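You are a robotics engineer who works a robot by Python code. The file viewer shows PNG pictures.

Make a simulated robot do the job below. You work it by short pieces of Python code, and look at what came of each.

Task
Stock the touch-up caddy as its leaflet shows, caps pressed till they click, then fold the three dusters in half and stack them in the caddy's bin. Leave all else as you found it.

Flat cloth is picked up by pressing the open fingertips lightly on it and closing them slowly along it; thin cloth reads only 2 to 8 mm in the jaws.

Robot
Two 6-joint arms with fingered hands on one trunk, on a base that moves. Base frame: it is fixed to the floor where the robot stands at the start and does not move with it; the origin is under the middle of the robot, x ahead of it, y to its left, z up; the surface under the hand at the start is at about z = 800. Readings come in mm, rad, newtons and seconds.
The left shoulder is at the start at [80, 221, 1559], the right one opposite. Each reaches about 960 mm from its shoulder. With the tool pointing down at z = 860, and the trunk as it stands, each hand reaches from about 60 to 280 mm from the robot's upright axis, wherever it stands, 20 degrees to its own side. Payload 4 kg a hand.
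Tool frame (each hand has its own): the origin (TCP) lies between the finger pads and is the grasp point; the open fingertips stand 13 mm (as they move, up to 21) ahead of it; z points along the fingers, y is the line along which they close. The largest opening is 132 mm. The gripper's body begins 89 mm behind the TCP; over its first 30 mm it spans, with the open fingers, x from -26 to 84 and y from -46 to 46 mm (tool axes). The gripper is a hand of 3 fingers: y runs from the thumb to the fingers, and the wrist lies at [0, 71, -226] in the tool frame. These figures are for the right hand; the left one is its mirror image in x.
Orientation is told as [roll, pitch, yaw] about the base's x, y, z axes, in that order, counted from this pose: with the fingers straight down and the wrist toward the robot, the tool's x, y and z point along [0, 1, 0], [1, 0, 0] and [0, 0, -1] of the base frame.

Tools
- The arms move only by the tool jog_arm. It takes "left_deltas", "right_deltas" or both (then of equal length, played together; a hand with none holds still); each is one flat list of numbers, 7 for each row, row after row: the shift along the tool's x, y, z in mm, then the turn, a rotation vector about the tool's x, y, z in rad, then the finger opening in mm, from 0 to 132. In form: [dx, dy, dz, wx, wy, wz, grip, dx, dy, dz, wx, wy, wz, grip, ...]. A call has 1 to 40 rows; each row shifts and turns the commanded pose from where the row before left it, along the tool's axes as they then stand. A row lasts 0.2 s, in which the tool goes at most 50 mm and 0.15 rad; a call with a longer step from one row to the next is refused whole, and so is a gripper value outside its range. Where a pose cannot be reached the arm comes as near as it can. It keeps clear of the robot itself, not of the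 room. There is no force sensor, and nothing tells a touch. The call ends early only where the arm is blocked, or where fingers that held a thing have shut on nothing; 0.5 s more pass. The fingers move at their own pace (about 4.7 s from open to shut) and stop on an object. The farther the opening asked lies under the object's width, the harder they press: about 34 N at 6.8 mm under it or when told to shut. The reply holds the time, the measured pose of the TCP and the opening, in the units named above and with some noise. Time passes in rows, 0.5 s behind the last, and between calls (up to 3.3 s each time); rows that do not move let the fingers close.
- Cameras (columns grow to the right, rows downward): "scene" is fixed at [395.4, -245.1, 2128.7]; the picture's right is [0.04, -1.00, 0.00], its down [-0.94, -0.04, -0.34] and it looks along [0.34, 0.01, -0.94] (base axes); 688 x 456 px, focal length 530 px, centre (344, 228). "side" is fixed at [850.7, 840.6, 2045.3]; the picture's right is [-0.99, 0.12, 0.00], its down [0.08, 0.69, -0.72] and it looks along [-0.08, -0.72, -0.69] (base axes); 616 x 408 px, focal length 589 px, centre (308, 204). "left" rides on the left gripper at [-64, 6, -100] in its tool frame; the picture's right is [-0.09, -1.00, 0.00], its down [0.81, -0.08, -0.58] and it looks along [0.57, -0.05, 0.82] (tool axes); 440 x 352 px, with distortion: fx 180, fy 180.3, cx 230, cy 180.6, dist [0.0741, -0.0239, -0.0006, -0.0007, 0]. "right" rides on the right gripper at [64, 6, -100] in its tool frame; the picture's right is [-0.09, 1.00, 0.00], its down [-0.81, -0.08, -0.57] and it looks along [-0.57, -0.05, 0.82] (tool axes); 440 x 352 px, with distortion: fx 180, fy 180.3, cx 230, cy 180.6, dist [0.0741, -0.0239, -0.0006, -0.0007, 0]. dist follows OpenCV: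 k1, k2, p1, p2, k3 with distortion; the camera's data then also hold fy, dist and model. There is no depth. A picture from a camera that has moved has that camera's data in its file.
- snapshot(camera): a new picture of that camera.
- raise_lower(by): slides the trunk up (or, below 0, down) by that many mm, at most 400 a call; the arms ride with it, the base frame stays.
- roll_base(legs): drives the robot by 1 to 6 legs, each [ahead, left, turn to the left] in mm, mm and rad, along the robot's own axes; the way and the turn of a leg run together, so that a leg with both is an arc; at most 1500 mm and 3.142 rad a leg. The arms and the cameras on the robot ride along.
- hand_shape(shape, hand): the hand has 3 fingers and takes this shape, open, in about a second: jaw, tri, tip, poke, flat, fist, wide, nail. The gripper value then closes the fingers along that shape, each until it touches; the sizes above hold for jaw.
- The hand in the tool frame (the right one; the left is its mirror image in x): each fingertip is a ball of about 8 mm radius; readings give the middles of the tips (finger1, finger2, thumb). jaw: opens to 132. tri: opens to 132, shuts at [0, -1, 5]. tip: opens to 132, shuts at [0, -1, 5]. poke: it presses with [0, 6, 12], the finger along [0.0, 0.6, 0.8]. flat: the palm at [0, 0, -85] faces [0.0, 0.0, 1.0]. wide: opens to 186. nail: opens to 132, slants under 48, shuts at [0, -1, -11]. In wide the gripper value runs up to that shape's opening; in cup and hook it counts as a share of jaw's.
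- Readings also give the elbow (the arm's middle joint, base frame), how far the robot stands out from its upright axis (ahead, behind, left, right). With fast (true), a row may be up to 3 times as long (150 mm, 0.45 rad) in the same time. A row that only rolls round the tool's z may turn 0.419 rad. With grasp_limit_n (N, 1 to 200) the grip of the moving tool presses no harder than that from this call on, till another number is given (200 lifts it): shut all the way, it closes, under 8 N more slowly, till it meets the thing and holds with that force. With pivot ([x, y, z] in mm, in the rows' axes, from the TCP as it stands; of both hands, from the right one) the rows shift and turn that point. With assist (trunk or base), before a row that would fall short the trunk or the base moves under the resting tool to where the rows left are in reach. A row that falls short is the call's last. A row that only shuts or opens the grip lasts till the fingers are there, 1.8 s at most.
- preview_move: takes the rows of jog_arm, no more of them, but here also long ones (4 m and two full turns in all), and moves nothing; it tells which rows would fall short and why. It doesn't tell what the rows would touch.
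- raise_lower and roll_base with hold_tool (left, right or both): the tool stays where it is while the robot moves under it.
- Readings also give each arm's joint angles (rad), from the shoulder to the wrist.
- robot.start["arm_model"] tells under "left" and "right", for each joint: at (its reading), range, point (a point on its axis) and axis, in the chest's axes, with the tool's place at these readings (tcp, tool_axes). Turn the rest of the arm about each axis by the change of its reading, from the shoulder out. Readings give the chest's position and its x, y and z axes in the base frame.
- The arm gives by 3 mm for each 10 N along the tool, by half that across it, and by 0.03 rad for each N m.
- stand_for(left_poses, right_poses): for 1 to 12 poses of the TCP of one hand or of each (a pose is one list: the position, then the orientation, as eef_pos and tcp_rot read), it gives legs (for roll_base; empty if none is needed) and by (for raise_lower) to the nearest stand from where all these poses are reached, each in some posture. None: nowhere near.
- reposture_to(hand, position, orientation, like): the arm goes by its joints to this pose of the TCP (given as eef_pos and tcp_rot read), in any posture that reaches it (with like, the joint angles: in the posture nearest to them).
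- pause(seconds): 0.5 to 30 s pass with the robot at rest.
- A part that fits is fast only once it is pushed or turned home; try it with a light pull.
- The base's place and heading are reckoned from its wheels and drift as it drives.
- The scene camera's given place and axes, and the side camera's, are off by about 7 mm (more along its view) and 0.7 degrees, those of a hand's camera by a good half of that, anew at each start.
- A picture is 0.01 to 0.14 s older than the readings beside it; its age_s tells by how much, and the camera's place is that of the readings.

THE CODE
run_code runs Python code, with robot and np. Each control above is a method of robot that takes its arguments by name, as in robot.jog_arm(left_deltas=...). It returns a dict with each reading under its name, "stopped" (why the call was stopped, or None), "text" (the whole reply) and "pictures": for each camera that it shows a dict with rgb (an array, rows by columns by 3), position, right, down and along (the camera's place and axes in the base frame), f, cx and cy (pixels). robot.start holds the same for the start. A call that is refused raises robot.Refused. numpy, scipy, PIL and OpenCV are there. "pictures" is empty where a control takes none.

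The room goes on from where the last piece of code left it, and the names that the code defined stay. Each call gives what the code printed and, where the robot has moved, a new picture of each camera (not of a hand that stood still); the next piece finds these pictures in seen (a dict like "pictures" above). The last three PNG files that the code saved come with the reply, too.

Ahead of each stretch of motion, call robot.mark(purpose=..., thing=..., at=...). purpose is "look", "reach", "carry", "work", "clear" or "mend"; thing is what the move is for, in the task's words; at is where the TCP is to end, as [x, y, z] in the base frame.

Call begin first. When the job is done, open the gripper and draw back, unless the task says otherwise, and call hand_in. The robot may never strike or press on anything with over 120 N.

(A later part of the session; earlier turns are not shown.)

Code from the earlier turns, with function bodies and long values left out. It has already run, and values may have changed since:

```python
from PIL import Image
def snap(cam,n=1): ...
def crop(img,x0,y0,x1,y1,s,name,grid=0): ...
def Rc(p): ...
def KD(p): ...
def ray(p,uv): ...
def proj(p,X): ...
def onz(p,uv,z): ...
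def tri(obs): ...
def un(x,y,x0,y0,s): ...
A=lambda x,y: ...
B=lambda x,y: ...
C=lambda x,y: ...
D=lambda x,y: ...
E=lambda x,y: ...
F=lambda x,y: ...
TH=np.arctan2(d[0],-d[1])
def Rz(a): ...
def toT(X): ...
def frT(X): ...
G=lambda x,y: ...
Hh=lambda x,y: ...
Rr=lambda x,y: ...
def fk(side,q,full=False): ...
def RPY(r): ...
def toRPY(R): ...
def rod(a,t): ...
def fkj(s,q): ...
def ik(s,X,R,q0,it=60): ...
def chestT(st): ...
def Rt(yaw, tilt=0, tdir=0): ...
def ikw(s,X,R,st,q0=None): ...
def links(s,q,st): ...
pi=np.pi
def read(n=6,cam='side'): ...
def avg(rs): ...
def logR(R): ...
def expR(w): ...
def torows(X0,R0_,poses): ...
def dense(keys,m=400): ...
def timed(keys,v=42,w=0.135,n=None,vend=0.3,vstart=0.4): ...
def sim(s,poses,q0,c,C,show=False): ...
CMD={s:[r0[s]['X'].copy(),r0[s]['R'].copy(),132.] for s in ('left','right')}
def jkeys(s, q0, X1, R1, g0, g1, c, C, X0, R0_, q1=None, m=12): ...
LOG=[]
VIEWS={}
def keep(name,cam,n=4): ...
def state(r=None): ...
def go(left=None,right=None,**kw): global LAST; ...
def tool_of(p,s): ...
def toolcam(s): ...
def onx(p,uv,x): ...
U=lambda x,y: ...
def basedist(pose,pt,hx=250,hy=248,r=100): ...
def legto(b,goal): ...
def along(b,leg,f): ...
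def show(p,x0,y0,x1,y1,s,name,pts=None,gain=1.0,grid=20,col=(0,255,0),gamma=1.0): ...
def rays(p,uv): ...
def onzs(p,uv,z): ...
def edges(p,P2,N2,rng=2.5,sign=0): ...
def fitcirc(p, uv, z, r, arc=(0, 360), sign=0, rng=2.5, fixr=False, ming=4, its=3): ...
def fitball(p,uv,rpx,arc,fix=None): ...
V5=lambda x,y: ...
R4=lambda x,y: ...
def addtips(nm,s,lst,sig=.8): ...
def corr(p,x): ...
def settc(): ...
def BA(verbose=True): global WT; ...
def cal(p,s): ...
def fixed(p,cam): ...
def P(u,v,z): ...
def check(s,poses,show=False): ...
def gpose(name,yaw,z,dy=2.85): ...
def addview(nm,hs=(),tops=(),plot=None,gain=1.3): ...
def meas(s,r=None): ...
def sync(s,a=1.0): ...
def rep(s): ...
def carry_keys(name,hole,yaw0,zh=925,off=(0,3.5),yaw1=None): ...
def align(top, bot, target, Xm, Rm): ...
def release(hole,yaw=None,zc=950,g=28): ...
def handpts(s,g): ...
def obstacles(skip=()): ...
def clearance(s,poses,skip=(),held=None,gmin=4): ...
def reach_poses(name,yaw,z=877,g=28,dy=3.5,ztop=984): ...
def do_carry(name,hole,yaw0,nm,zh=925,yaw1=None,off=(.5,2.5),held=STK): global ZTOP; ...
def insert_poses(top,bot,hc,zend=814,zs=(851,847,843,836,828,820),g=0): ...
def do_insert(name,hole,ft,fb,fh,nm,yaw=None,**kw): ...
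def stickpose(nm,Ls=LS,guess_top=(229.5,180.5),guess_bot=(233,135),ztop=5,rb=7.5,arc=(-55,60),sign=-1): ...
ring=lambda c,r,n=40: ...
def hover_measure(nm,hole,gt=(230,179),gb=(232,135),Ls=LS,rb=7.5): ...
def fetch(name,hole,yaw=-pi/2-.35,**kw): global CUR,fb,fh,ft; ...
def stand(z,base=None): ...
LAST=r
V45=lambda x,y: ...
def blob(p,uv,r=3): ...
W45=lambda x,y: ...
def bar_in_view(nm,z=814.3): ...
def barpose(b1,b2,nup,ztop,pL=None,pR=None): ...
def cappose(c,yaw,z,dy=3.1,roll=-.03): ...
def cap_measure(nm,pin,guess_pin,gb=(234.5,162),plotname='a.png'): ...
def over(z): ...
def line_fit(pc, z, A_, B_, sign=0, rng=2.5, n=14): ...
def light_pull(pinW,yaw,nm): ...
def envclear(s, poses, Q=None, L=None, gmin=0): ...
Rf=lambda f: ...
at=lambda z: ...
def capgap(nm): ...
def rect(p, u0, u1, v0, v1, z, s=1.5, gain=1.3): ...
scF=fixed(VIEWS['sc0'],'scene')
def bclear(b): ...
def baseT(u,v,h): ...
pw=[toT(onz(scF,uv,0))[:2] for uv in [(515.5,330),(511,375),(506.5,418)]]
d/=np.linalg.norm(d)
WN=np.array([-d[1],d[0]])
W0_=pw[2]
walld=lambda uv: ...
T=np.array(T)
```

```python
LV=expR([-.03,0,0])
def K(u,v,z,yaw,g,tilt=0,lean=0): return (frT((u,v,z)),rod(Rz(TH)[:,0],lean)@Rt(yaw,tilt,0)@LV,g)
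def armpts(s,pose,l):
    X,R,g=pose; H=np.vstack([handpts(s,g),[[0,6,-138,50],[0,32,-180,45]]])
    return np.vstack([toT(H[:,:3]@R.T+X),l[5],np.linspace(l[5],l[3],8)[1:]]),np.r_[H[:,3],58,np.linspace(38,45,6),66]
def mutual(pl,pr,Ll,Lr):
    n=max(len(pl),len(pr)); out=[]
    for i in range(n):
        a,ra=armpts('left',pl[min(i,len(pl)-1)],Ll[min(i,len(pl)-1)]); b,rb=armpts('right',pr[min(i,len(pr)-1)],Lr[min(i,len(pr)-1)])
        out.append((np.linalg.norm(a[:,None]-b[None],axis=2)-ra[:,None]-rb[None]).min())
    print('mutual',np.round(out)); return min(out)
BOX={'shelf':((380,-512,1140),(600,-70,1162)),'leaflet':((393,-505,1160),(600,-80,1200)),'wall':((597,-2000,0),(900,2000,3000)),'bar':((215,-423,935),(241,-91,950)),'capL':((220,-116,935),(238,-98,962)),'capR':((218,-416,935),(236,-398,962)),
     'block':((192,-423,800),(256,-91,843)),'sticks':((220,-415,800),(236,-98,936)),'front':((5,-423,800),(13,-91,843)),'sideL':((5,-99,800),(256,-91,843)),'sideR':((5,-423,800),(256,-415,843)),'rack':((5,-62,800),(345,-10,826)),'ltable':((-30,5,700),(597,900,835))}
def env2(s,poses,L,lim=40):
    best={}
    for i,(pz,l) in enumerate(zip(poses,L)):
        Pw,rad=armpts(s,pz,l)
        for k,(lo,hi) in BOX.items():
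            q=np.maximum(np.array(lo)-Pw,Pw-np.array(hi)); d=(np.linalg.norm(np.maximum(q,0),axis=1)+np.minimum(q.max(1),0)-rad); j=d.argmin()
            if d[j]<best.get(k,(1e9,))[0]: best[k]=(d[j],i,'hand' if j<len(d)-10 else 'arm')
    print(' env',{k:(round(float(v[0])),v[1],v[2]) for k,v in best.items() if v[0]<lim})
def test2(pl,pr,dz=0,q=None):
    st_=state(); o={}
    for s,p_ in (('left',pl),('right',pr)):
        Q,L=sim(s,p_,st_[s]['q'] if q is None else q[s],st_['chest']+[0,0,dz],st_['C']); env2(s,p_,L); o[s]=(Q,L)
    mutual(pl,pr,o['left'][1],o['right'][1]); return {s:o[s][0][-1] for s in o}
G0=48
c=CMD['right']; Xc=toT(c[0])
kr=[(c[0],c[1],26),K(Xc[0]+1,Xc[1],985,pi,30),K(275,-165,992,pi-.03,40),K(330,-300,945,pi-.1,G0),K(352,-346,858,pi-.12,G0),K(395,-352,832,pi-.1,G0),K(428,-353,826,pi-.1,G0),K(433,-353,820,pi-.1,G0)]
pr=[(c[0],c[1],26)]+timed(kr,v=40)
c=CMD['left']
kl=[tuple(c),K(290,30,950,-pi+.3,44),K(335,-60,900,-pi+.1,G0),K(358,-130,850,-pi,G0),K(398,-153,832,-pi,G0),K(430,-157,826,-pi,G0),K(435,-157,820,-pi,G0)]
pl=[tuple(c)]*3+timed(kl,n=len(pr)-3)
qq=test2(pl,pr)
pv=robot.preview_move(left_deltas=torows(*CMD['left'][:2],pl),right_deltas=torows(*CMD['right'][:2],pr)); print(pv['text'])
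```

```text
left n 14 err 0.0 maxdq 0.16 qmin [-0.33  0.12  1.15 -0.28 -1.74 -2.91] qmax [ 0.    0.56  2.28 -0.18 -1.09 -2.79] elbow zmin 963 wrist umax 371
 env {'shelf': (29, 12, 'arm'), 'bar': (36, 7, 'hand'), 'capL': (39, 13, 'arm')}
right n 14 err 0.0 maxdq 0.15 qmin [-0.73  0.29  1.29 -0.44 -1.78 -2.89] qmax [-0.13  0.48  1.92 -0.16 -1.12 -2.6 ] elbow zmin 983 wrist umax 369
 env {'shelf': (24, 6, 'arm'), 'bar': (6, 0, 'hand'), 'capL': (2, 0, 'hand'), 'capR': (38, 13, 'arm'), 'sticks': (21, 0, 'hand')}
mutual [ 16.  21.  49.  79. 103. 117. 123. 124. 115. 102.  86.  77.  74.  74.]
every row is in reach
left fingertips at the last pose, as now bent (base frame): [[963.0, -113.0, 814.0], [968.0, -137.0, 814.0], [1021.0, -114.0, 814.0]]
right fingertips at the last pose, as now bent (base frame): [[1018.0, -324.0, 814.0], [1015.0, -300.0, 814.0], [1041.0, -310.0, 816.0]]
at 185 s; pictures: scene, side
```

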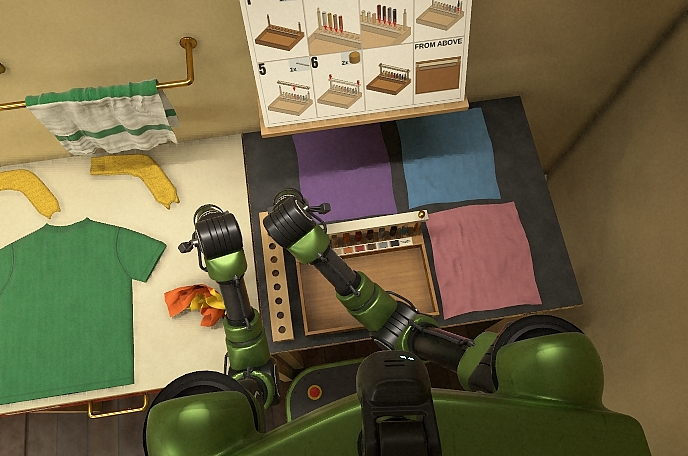

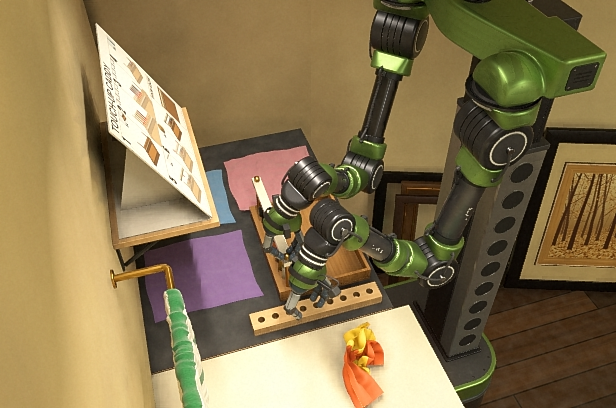

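```python
c=CMD['right']
robot.mark(purpose='clear',thing='left cap',at=[float(v) for v in frT((Xc[0]+1,Xc[1],985))])
kr=[(c[0],c[1],26),K(Xc[0]+1,Xc[1],985,pi,30),K(275,-165,990,pi-.03,40),K(322,-295,938,pi-.08,G0),K(350,-345,856,pi-.09,G0),K(395,-353,832,pi-.07,G0),K(428,-355,827,pi-.06,G0),K(433,-355,820.5,pi-.06,G0)]
pr=[(c[0],c[1],26)]+timed(kr,v=40)
kl[-1]=K(435,-157,820.5,-pi,G0)
pl=[tuple(CMD['left'])]*3+timed(kl,n=len(pr)-3)
qq=test2(pl,pr)
robot.mark(purpose='reach',thing='purple duster (both ends of its midline)',at=[float(v) for v in pr[-1][0]])
r=go(pl,pr,grasp_limit_n=20)
keep('L16','left'); keep('R26','right')
a=rect(cal(VIEWS['L16'],'left'),270,610,-420,-90,803.5,1.8,1.0); b=rect(cal(VIEWS['R26'],'right'),270,610,-420,-90,803.5,1.8,1.0)
Image.fromarray(np.hstack([a,b])).save('a.png')
```

```text
left n 14 err 0.0 maxdq 0.16 qmin [-0.33  0.12  1.15 -0.28 -1.74 -2.91] qmax [ 0.    0.56  2.28 -0.18 -1.09 -2.79] elbow zmin 963 wrist umax 371
 env {'shelf': (29, 12, 'arm'), 'bar': (36, 7, 'hand'), 'capL': (40, 13, 'arm')}
right n 14 err 0.0 maxdq 0.15 qmin [-0.73  0.28  1.29 -0.44 -1.78 -2.94] qmax [-0.12  0.48  1.93 -0.13 -1.12 -2.6 ] elbow zmin 981 wrist umax 369
 env {'shelf': (29, 12, 'arm'), 'bar': (6, 0, 'hand'), 'capL': (2, 0, 'hand'), 'capR': (37, 13, 'arm'), 'sticks': (21, 0, 'hand')}
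mutual [ 16.  20.  49.  78. 102. 116. 121. 121. 114. 102.  88.  80.  78.  78.]
left at [ 434.5 -157.2  820. ] err [-0.5 -0.2 -0.5] rot [0.002 0.001 0.003] w 46.5 tips [[-12.6, 32.1, 5.8], [11.8, 30.5, 6.2], [0.5, -33.5, 4.7]] t 189.4 chest z 1330.9
right at [ 434.2 -355.5  820.3] err [ 1.2 -0.5 -0.2] rot [-0.005  0.    -0.   ] w 47.5 tips [[12.0, 31.4, 5.1], [-11.7, 32.1, 5.0], [-0.1, -33.5, 3.8]] t 189.4 chest z 1330.9
at 189 s; pictures: scene, right, left, side, a.png
```

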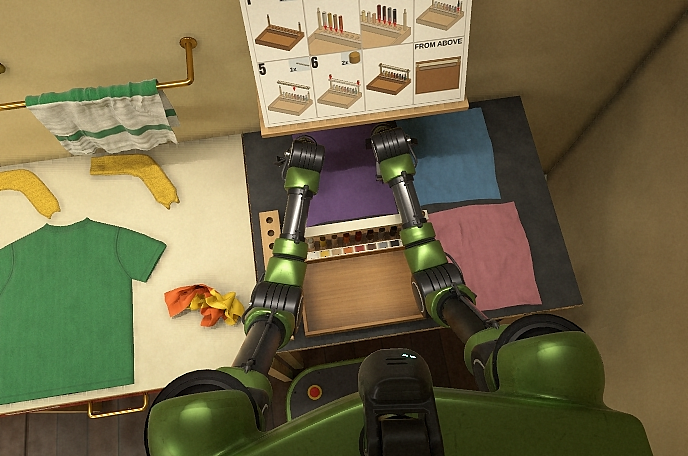

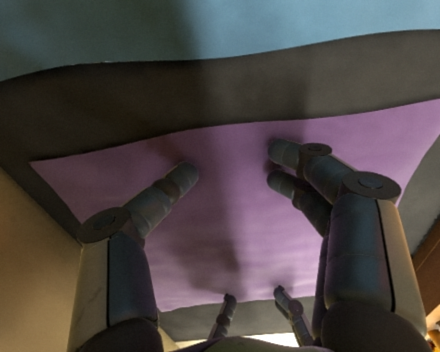

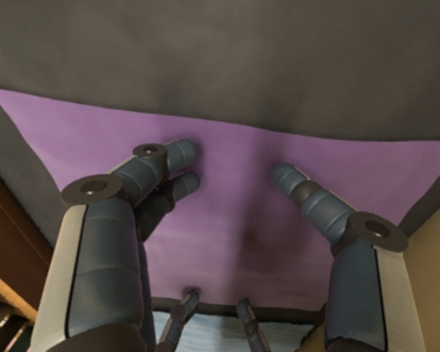

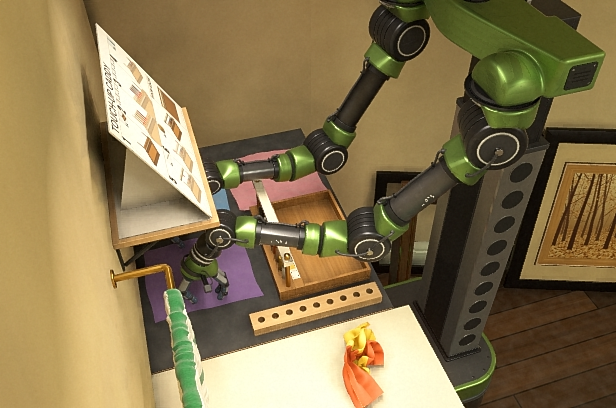

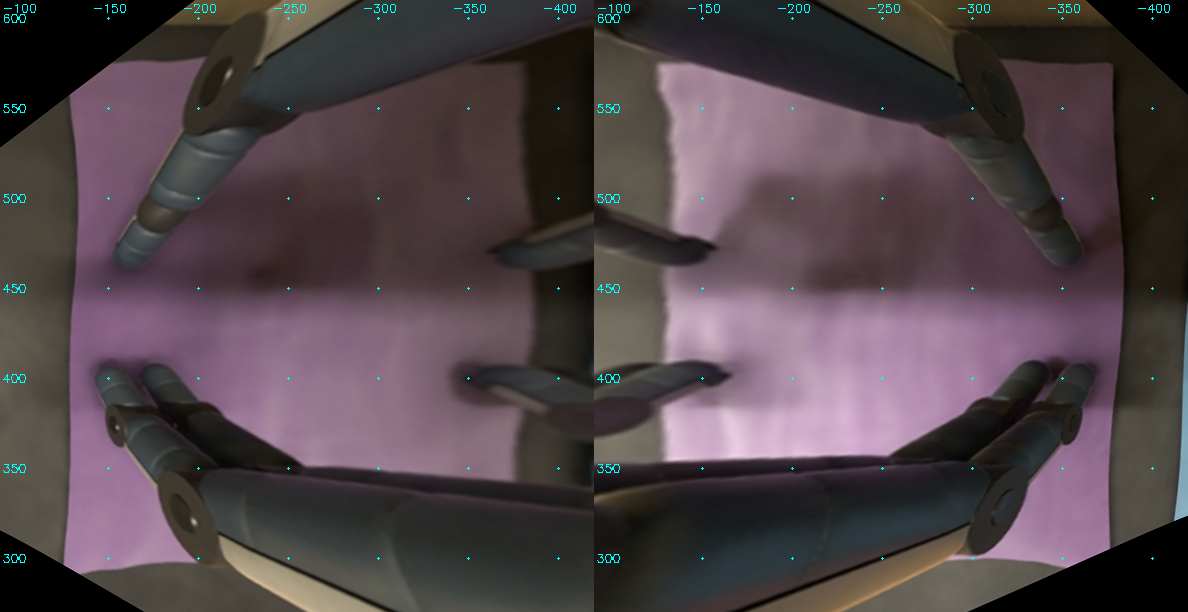

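```python
robot.mark(purpose='reach',thing='purple duster (pinch its midline)',at=[float(v) for v in frT((434,-355,815))])
def pinch(pL,pR,zs=(817,815),gs=(44,40,36,32,28,24,20,16,12,0),**kw):
    mk=lambda p_:[(np.r_[p_[0][:2],z],p_[1],G0) for z in zs]+[(np.r_[p_[0][:2],zs[-1]],p_[1],G0)]+[(np.r_[p_[0][:2],zs[-1]],p_[1],g) for g in gs]
    return go(mk(pL),mk(pR),**kw)
r=pinch(K(435.5,-157,0,-pi,0),K(434,-355,0,pi-.06,0))
keep('L17','left'); keep('R27','right'); rep('left'); rep('right')
a=show(VIEWS['L17'],130,90,330,350,3,'a.png',gain=1.5); b=show(VIEWS['R27'],130,90,330,350,3,'a.png',gain=1.5); Image.fromarray(np.hstack([a,b])).save('a.png')
show(keep('sd','side'),130,220,290,340,6,'b.png',gain=1.2)
```

```text
left at [ 435.4 -157.5  815.2] err [-0.1 -0.5  0.2] rot [0.002 0.    0.003] w 27.6 tips [[-11.7, 21.5, 4.9], [12.2, 20.7, 4.1], [-0.3, -21.8, 4.0]] t 192.8 chest z 1331.0
right at [ 435.2 -355.4  815.7] err [ 1.2 -0.4  0.7] rot [-0.003 -0.002  0.004] w 27.9 tips [[11.9, 21.5, 4.9], [-11.2, 22.0, 5.7], [0.5, -23.6, 3.5]] t 192.8 chest z 1331.0
STOPPED stopped in row 8 (left hand): the held thing left the tool; the commanded pose is now the measured one time: 192.8
left_eef_pos: [993.5, -119.2, 815.2]
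left_tcp_rot: [-0.002, -0.03, -2.946]
left_gripper_width: 27.6
left_shape: jaw
left_fingertips: [[-11.7, 21.5, 4.9], [12.2, 20.7, 4.1], [-0.3, -21.8, 4.0]]
left_joint angles: [-0.319, 0.55, 0.0, 1.169, -0.223, -1.086, -2.782]
left_elbow: [587.0, -90.0, 1031.0]
right_eef_pos: [1031.2, -313.4, 815.7]
right_tcp_rot: [0.003, -0.028, -3.005]
right_gripper_width: 27.9
right_shape: jaw
right_fingertips: [[11.9, 21.5, 4.9], [-11.2, 22.0, 5.7], [0.5, -23.6, 3.5]]
right_joint angles: [-0.127, 0.471, 0.0, 1.3, -0.133, -1.112, -2.939]
right_elbow: [640.0, -430.0, 1014.0]
left joints allow a turn about the tool's z of: [0.175, -1.396]
right joints allow a turn about the tool's z of: [1.92, 0.0]
trunk travel left (down, up): [-584.0, 256.0]
robot x, y, heading: [323.6, -290.5, 0.196]
stands out: [760.0, 290.0, 310.0, 300.0]
chest position: [328.1, -293.4, 1331.0]
chest axes: [[0.9809, 0.1946, -0.0025], [-0.1946, 0.9809, 0.0002], [0.0025, 0.0003, 1.0]]
stopped in row 8 (left hand): the held thing left the tool; the commanded pose is now the measured one
 meas [ 435.38 -157.54  815.2 ] err [-0.12 -0.54  0.2 ] [0.002 0.    0.003]
 meas [ 435.17 -355.37  815.7 ] err [ 1.17 -0.37  0.7 ] [-0.003 -0.002  0.004]
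at 193 s; pictures: scene, right, left, side, a.png, b.png
```

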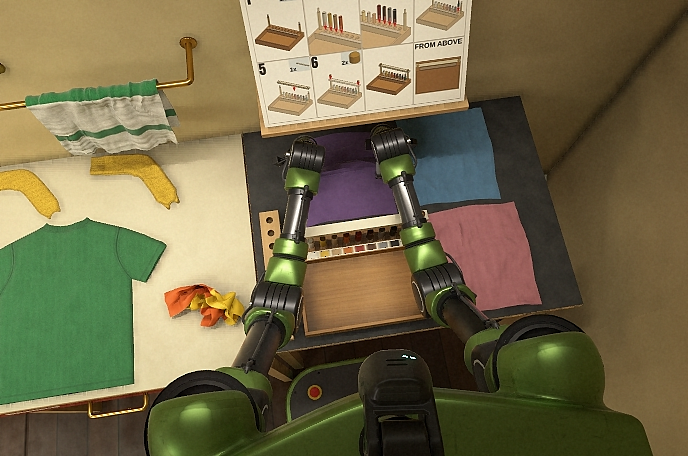

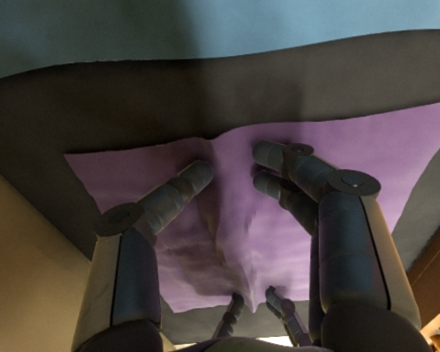

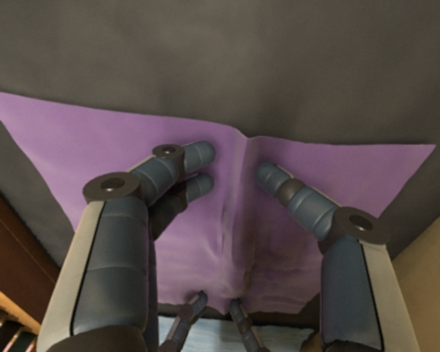

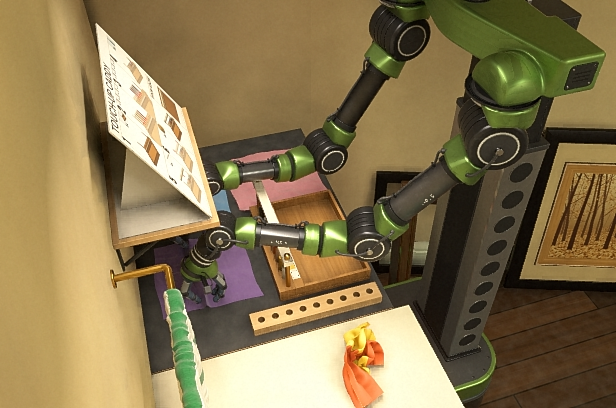

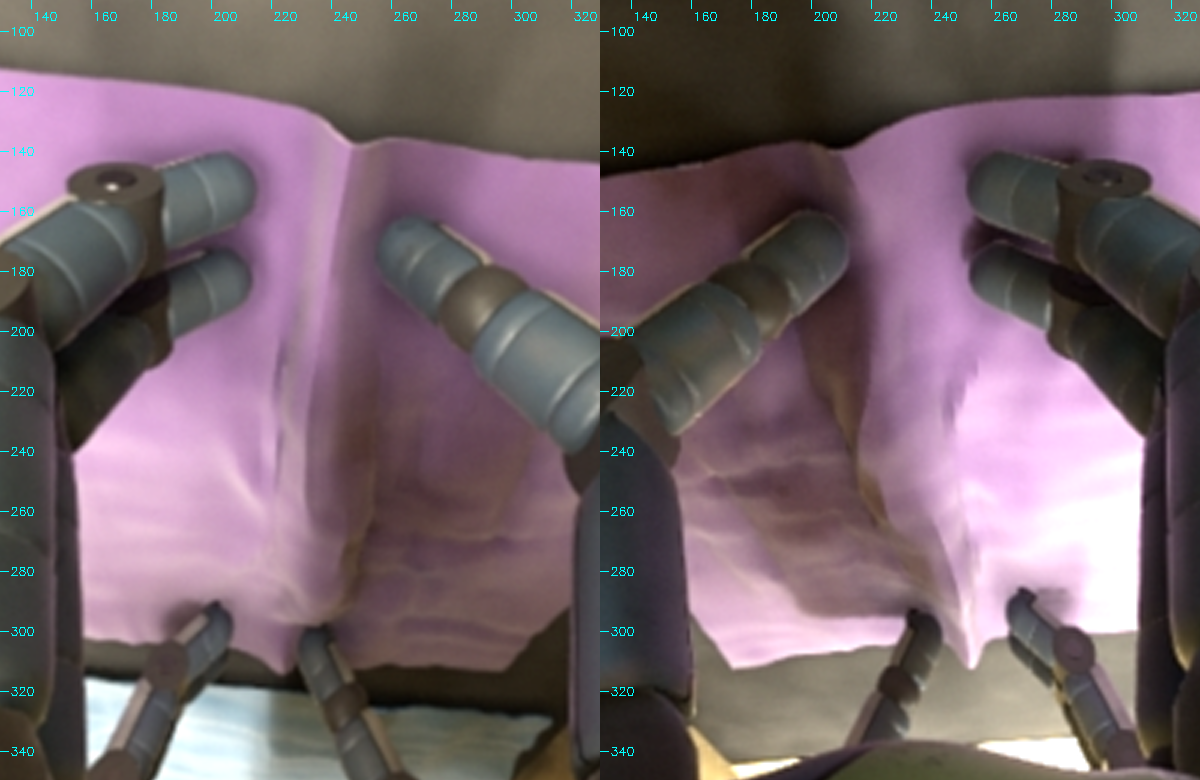

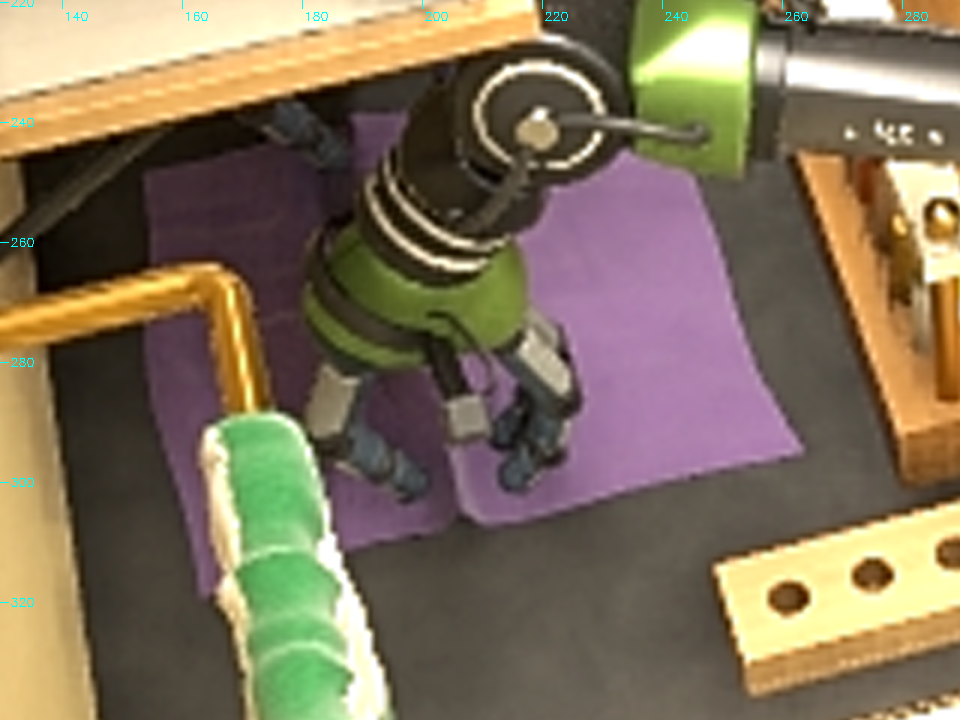

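```python
a=rect(cal(VIEWS['L17'],'left'),270,610,-420,-90,803.5,1.8,1.0); b=rect(cal(VIEWS['R27'],'right'),270,610,-420,-90,803.5,1.8,1.0)
Image.fromarray(np.hstack([a,b])).save('a.png')
a=rect(fixed(VIEWS['sd'],'side'),270,610,-420,-90,803.5,1.8,1.2); b=rect(fixed(keep('sc','scene'),'scene'),270,610,-420,-90,803.5,1.8,1.5)
Image.fromarray(np.hstack([a,b])).save('b.png')
```

```text
at 193 s; pictures: a.png, b.png
```

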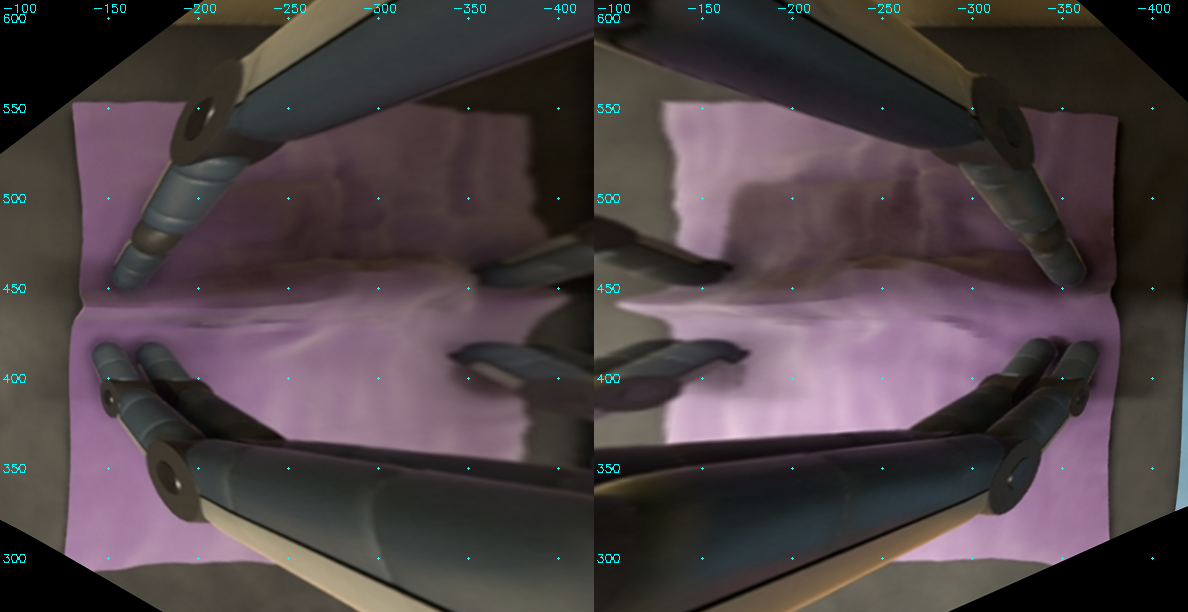

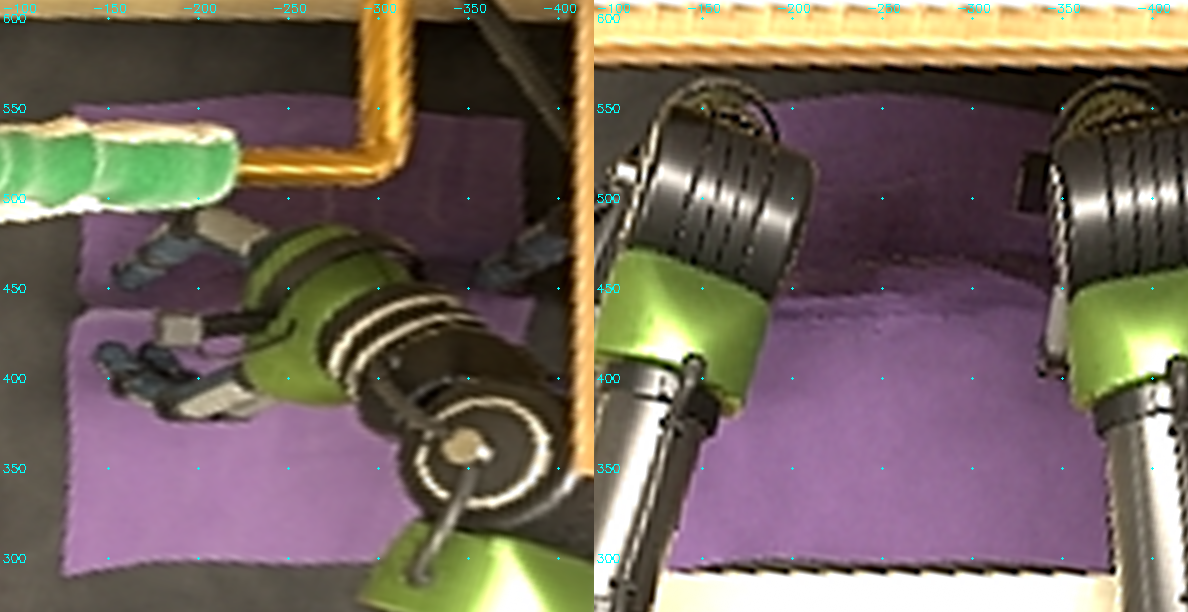

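```python
for s in ('left','right'):
    sync(s); CMD[s][2]=28
def K2(u,v,z,yaw,g,roll): return (frT((u,v,z)),Rt(yaw)@expR([roll,0,0]),g)
robot.mark(purpose='reach',thing='purple duster (pinch its midline)',at=[float(v) for v in frT((441,-355,814))])
pl=[K2(435.4+du,-157.5,814.0,-pi,g,0.0) for du,g in ((0,28),(0,28),(2,24),(4,20),(6,16))]
pr=[K2(435.0+du,-355.4,814.3,pi-.06,g,0.0) for du,g in ((0,28),(0,28),(2,24),(4,20),(6,16))]
r=go(pl,pr)
def look2(nl,nr,u0=270,u1=610,v0=-420,v1=-90,z=803.5):
    keep(nl,'left'); keep(nr,'right')
    a=rect(cal(VIEWS[nl],'left'),u0,u1,v0,v1,z,1.8,1.0); b=rect(cal(VIEWS[nr],'right'),u0,u1,v0,v1,z,1.8,1.0)
    Image.fromarray(np.hstack([a,b])).save('a.png')
    a=show(VIEWS[nl],130,90,330,350,3,'b.png',gain=1.4); b=show(VIEWS[nr],130,90,330,350,3,'b.png',gain=1.4); Image.fromarray(np.hstack([a,b])).save('b.png')
    a=rect(fixed(keep('sd','side'),'side'),u0,u1,v0,v1,z,1.8,1.2); b=rect(fixed(keep('sc','scene'),'scene'),u0,u1,v0,v1,z,1.8,1.5)
    Image.fromarray(np.hstack([a,b])).save('c.png')
look2('L18','R28')
```

```text
left at [ 441.7 -157.7  813.6] err [ 0.3 -0.2 -0.4] rot [-0.002  0.005  0.003] w 11.8 tips [[-12.0, 9.9, 2.5], [13.0, 9.8, 3.1], [0.9, -6.9, 1.7]] t 194.5 chest z 1330.9
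right at [ 441.  -355.6  813.8] err [ 0.  -0.2 -0.5] rot [0.002 0.002 0.003] w 12.2 tips [[12.2, 7.9, 3.6], [-12.2, 8.7, 2.1], [-0.2, -7.4, -0.6]] t 194.5 chest z 1330.9
at 195 s; pictures: scene, right, left, side, a.png, b.png, c.png
```

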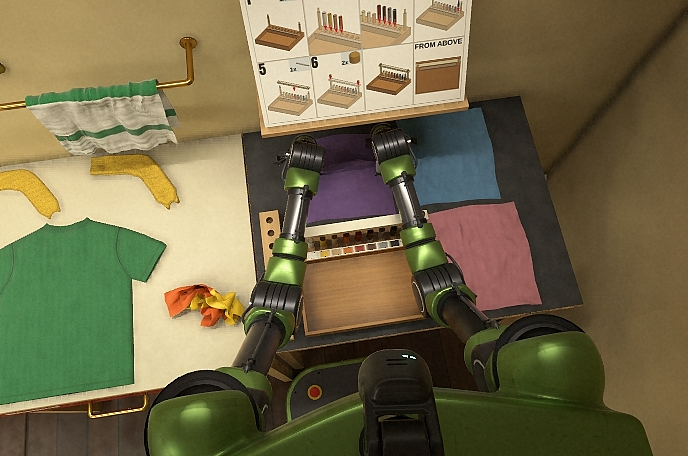

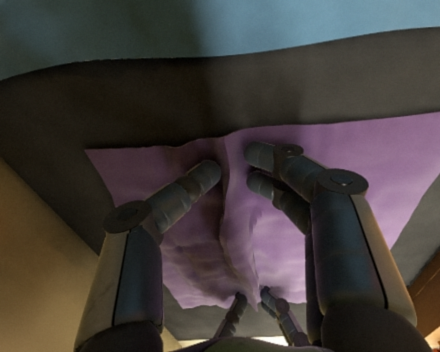

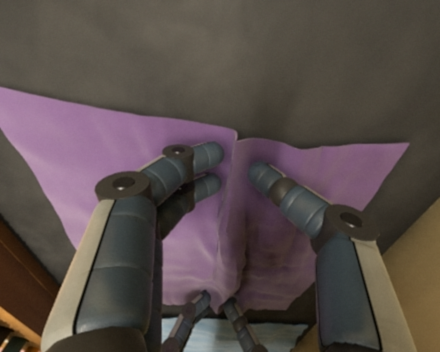

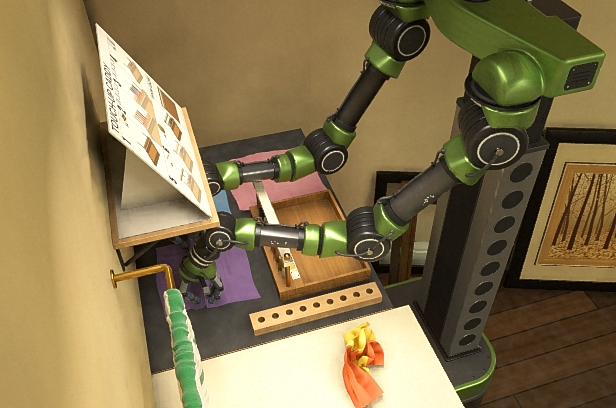

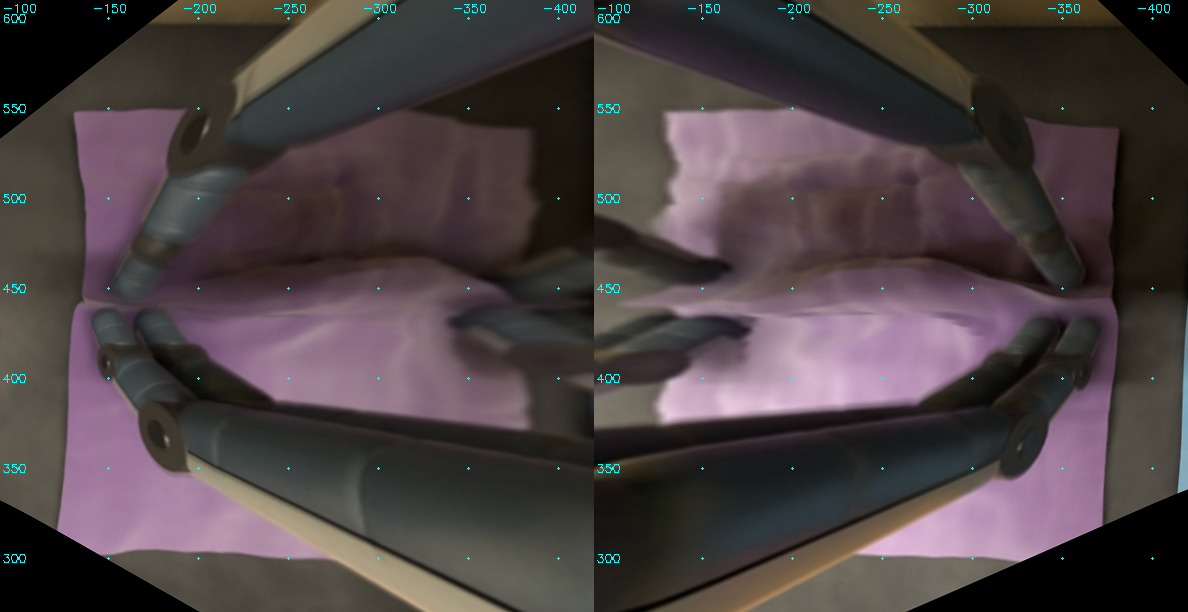

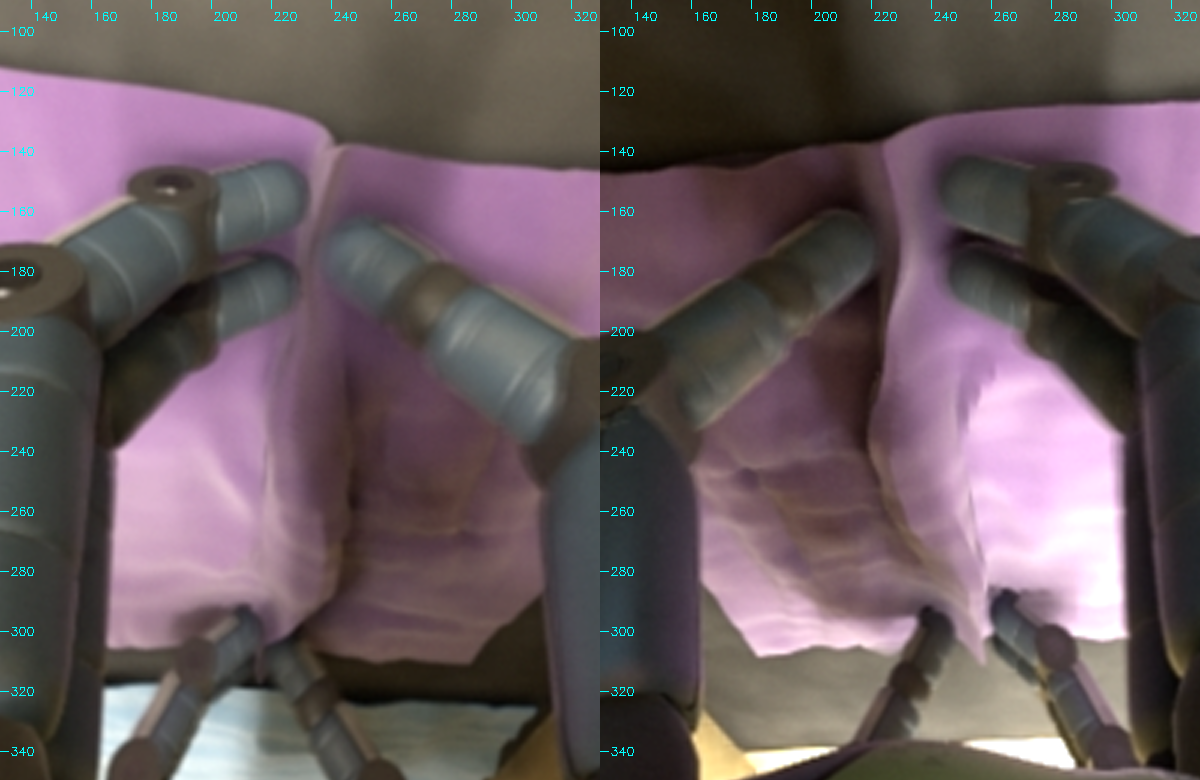

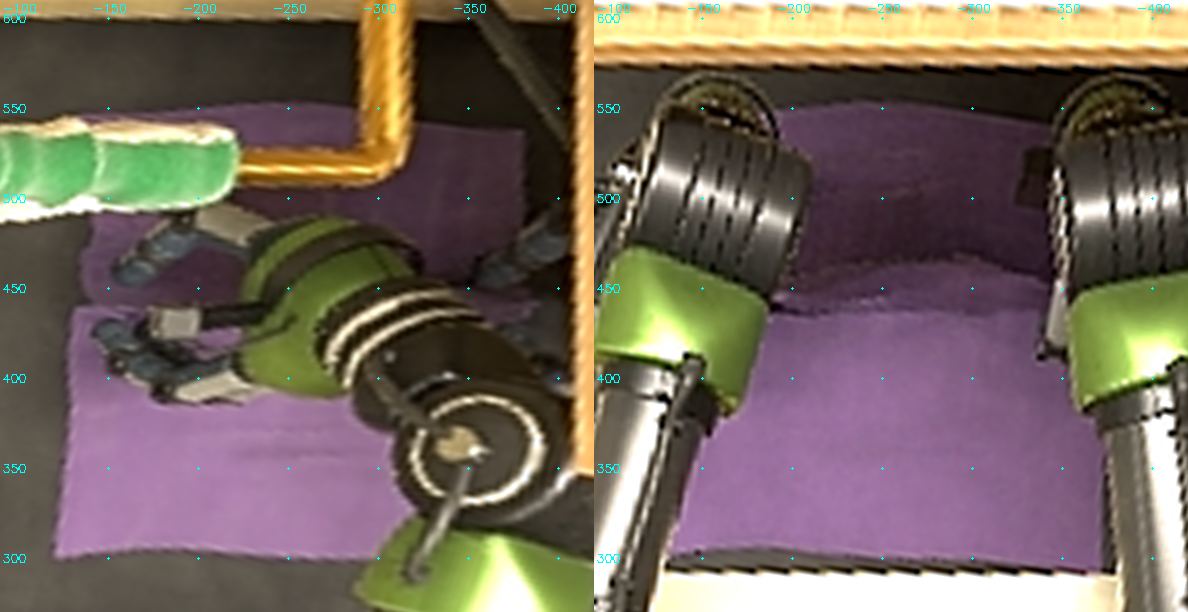

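```python
look2('L19','R29')
print(LAST['text'])
```

```text
time: 194.5
left_eef_pos: [999.7, -118.1, 813.6]
left_tcp_rot: [0.002, -0.005, -2.946]
left_gripper_width: 11.8
left_shape: jaw
left_fingertips: [[-12.0, 9.9, 2.5], [13.0, 9.8, 3.1], [0.9, -6.9, 1.7]]
left_joint angles: [-0.319, 0.55, 0.0, 1.162, -0.232, -1.052, -2.777]
left_elbow: [587.0, -89.0, 1031.0]
right_eef_pos: [1037.0, -312.5, 813.8]
right_tcp_rot: [-0.002, -0.002, -3.006]
right_gripper_width: 12.2
right_shape: jaw
right_fingertips: [[12.2, 7.9, 3.6], [-12.2, 8.7, 2.1], [-0.2, -7.4, -0.6]]
right_joint angles: [-0.124, 0.468, 0.0, 1.297, -0.133, -1.077, -2.936]
right_elbow: [639.0, -431.0, 1013.0]
left joints allow a turn about the tool's z of: [0.175, -1.396]
right joints allow a turn about the tool's z of: [1.92, 0.0]
trunk travel left (down, up): [-584.0, 256.0]
robot x, y, heading: [323.6, -290.5, 0.196]
stands out: [750.0, 290.0, 310.0, 300.0]
chest position: [329.1, -293.3, 1330.9]
chest axes: [[0.9809, 0.1946, -0.0032], [-0.1946, 0.9809, 0.0003], [0.0032, 0.0003, 1.0]]
at 195 s; pictures: a.png, b.png, c.png
```

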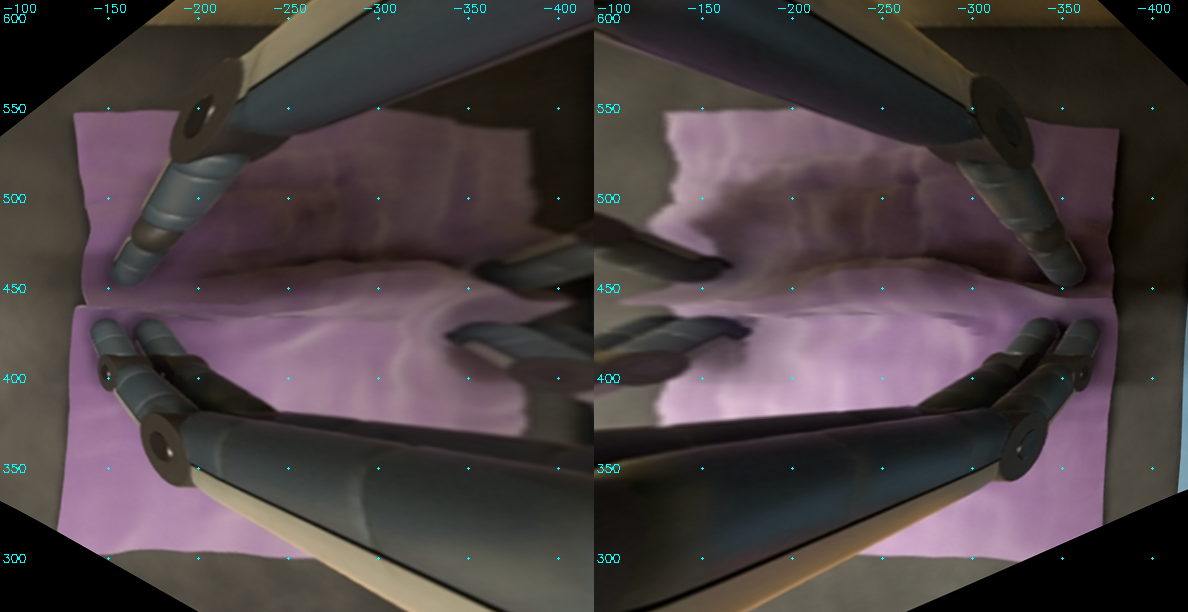

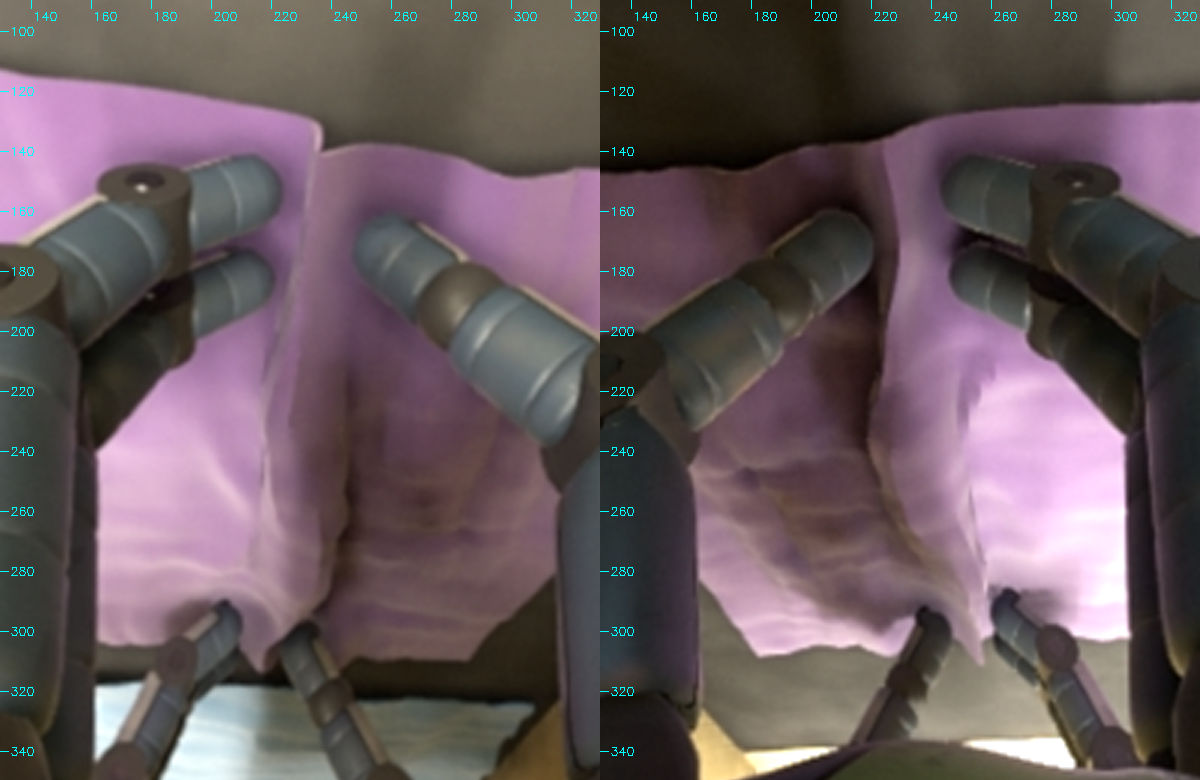

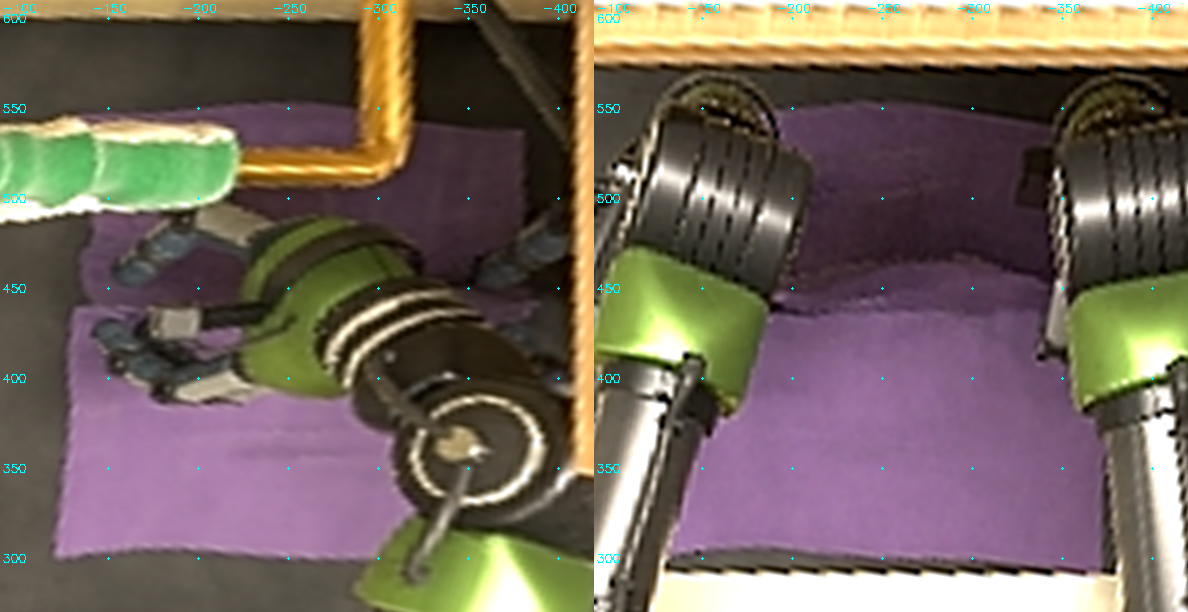

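```python
robot.mark(purpose='mend',thing='purple duster (smooth out the off-centre ridge)',at=[float(v) for v in frT((353,-355,813))])
def stroke(v,yaw,d):
    ks=[(441,822,16),(439,834,20),(430,842,26),(412,840,32),(399,829,32),(395,818,32),(395,813,32),(391,813,32),(382,813,32),(371,813,32),(361,813,32),(395-d,813,32)]
    return [K2(u,v,z,yaw,g,-.02) for u,z,g in ks]
pl=stroke(-157.5,-pi,40); pr=stroke(-354,pi-.06,42)
test2(pl,pr)
r=go(pl,pr)
look2('L20','R30',240,580)
```

```text
left n 12 err 0.1 maxdq 0.08 qmin [-0.37  0.33  1.14 -0.24 -1.2  -2.8 ] qmax [-0.32  0.57  1.5  -0.22 -1.07 -2.76] elbow zmin 989 wrist umax 375
 env {'shelf': (15, 2, 'arm'), 'leaflet': (38, 2, 'arm'), 'bar': (37, 10, 'arm'), 'capL': (27, 9, 'arm')}
right n 12 err 0.0 maxdq 0.07 qmin [-0.15  0.25  1.27 -0.14 -1.2  -2.94] qmax [-0.13  0.5   1.62 -0.13 -1.1  -2.92] elbow zmin 977 wrist umax 375
 env {'shelf': (15, 2, 'arm'), 'leaflet': (37, 2, 'arm'), 'bar': (35, 9, 'arm'), 'capR': (32, 9, 'arm'), 'block': (39, 11, 'hand')}
mutual [77. 77. 77. 77. 77. 77. 77. 77. 77. 77. 77. 77.]
left at [ 355.  -157.4  815.1] err [0.  0.1 2.1] rot [ 0.002 -0.003  0.003] w 31.6 tips [[-12.9, 24.6, 5.5], [12.1, 23.3, 4.3], [0.4, -25.8, 4.2]] t 198.5 chest z 1331.0
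right at [ 352.5 -353.9  813.4] err [-0.5  0.1  0.4] rot [-0.003 -0.001  0.004] w 26.3 tips [[12.4, 17.3, 3.2], [-12.0, 16.2, 4.1], [0.3, -17.6, 1.6]] t 198.5 chest z 1331.0
at 199 s; pictures: scene, right, left, side, a.png, b.png, c.png
```

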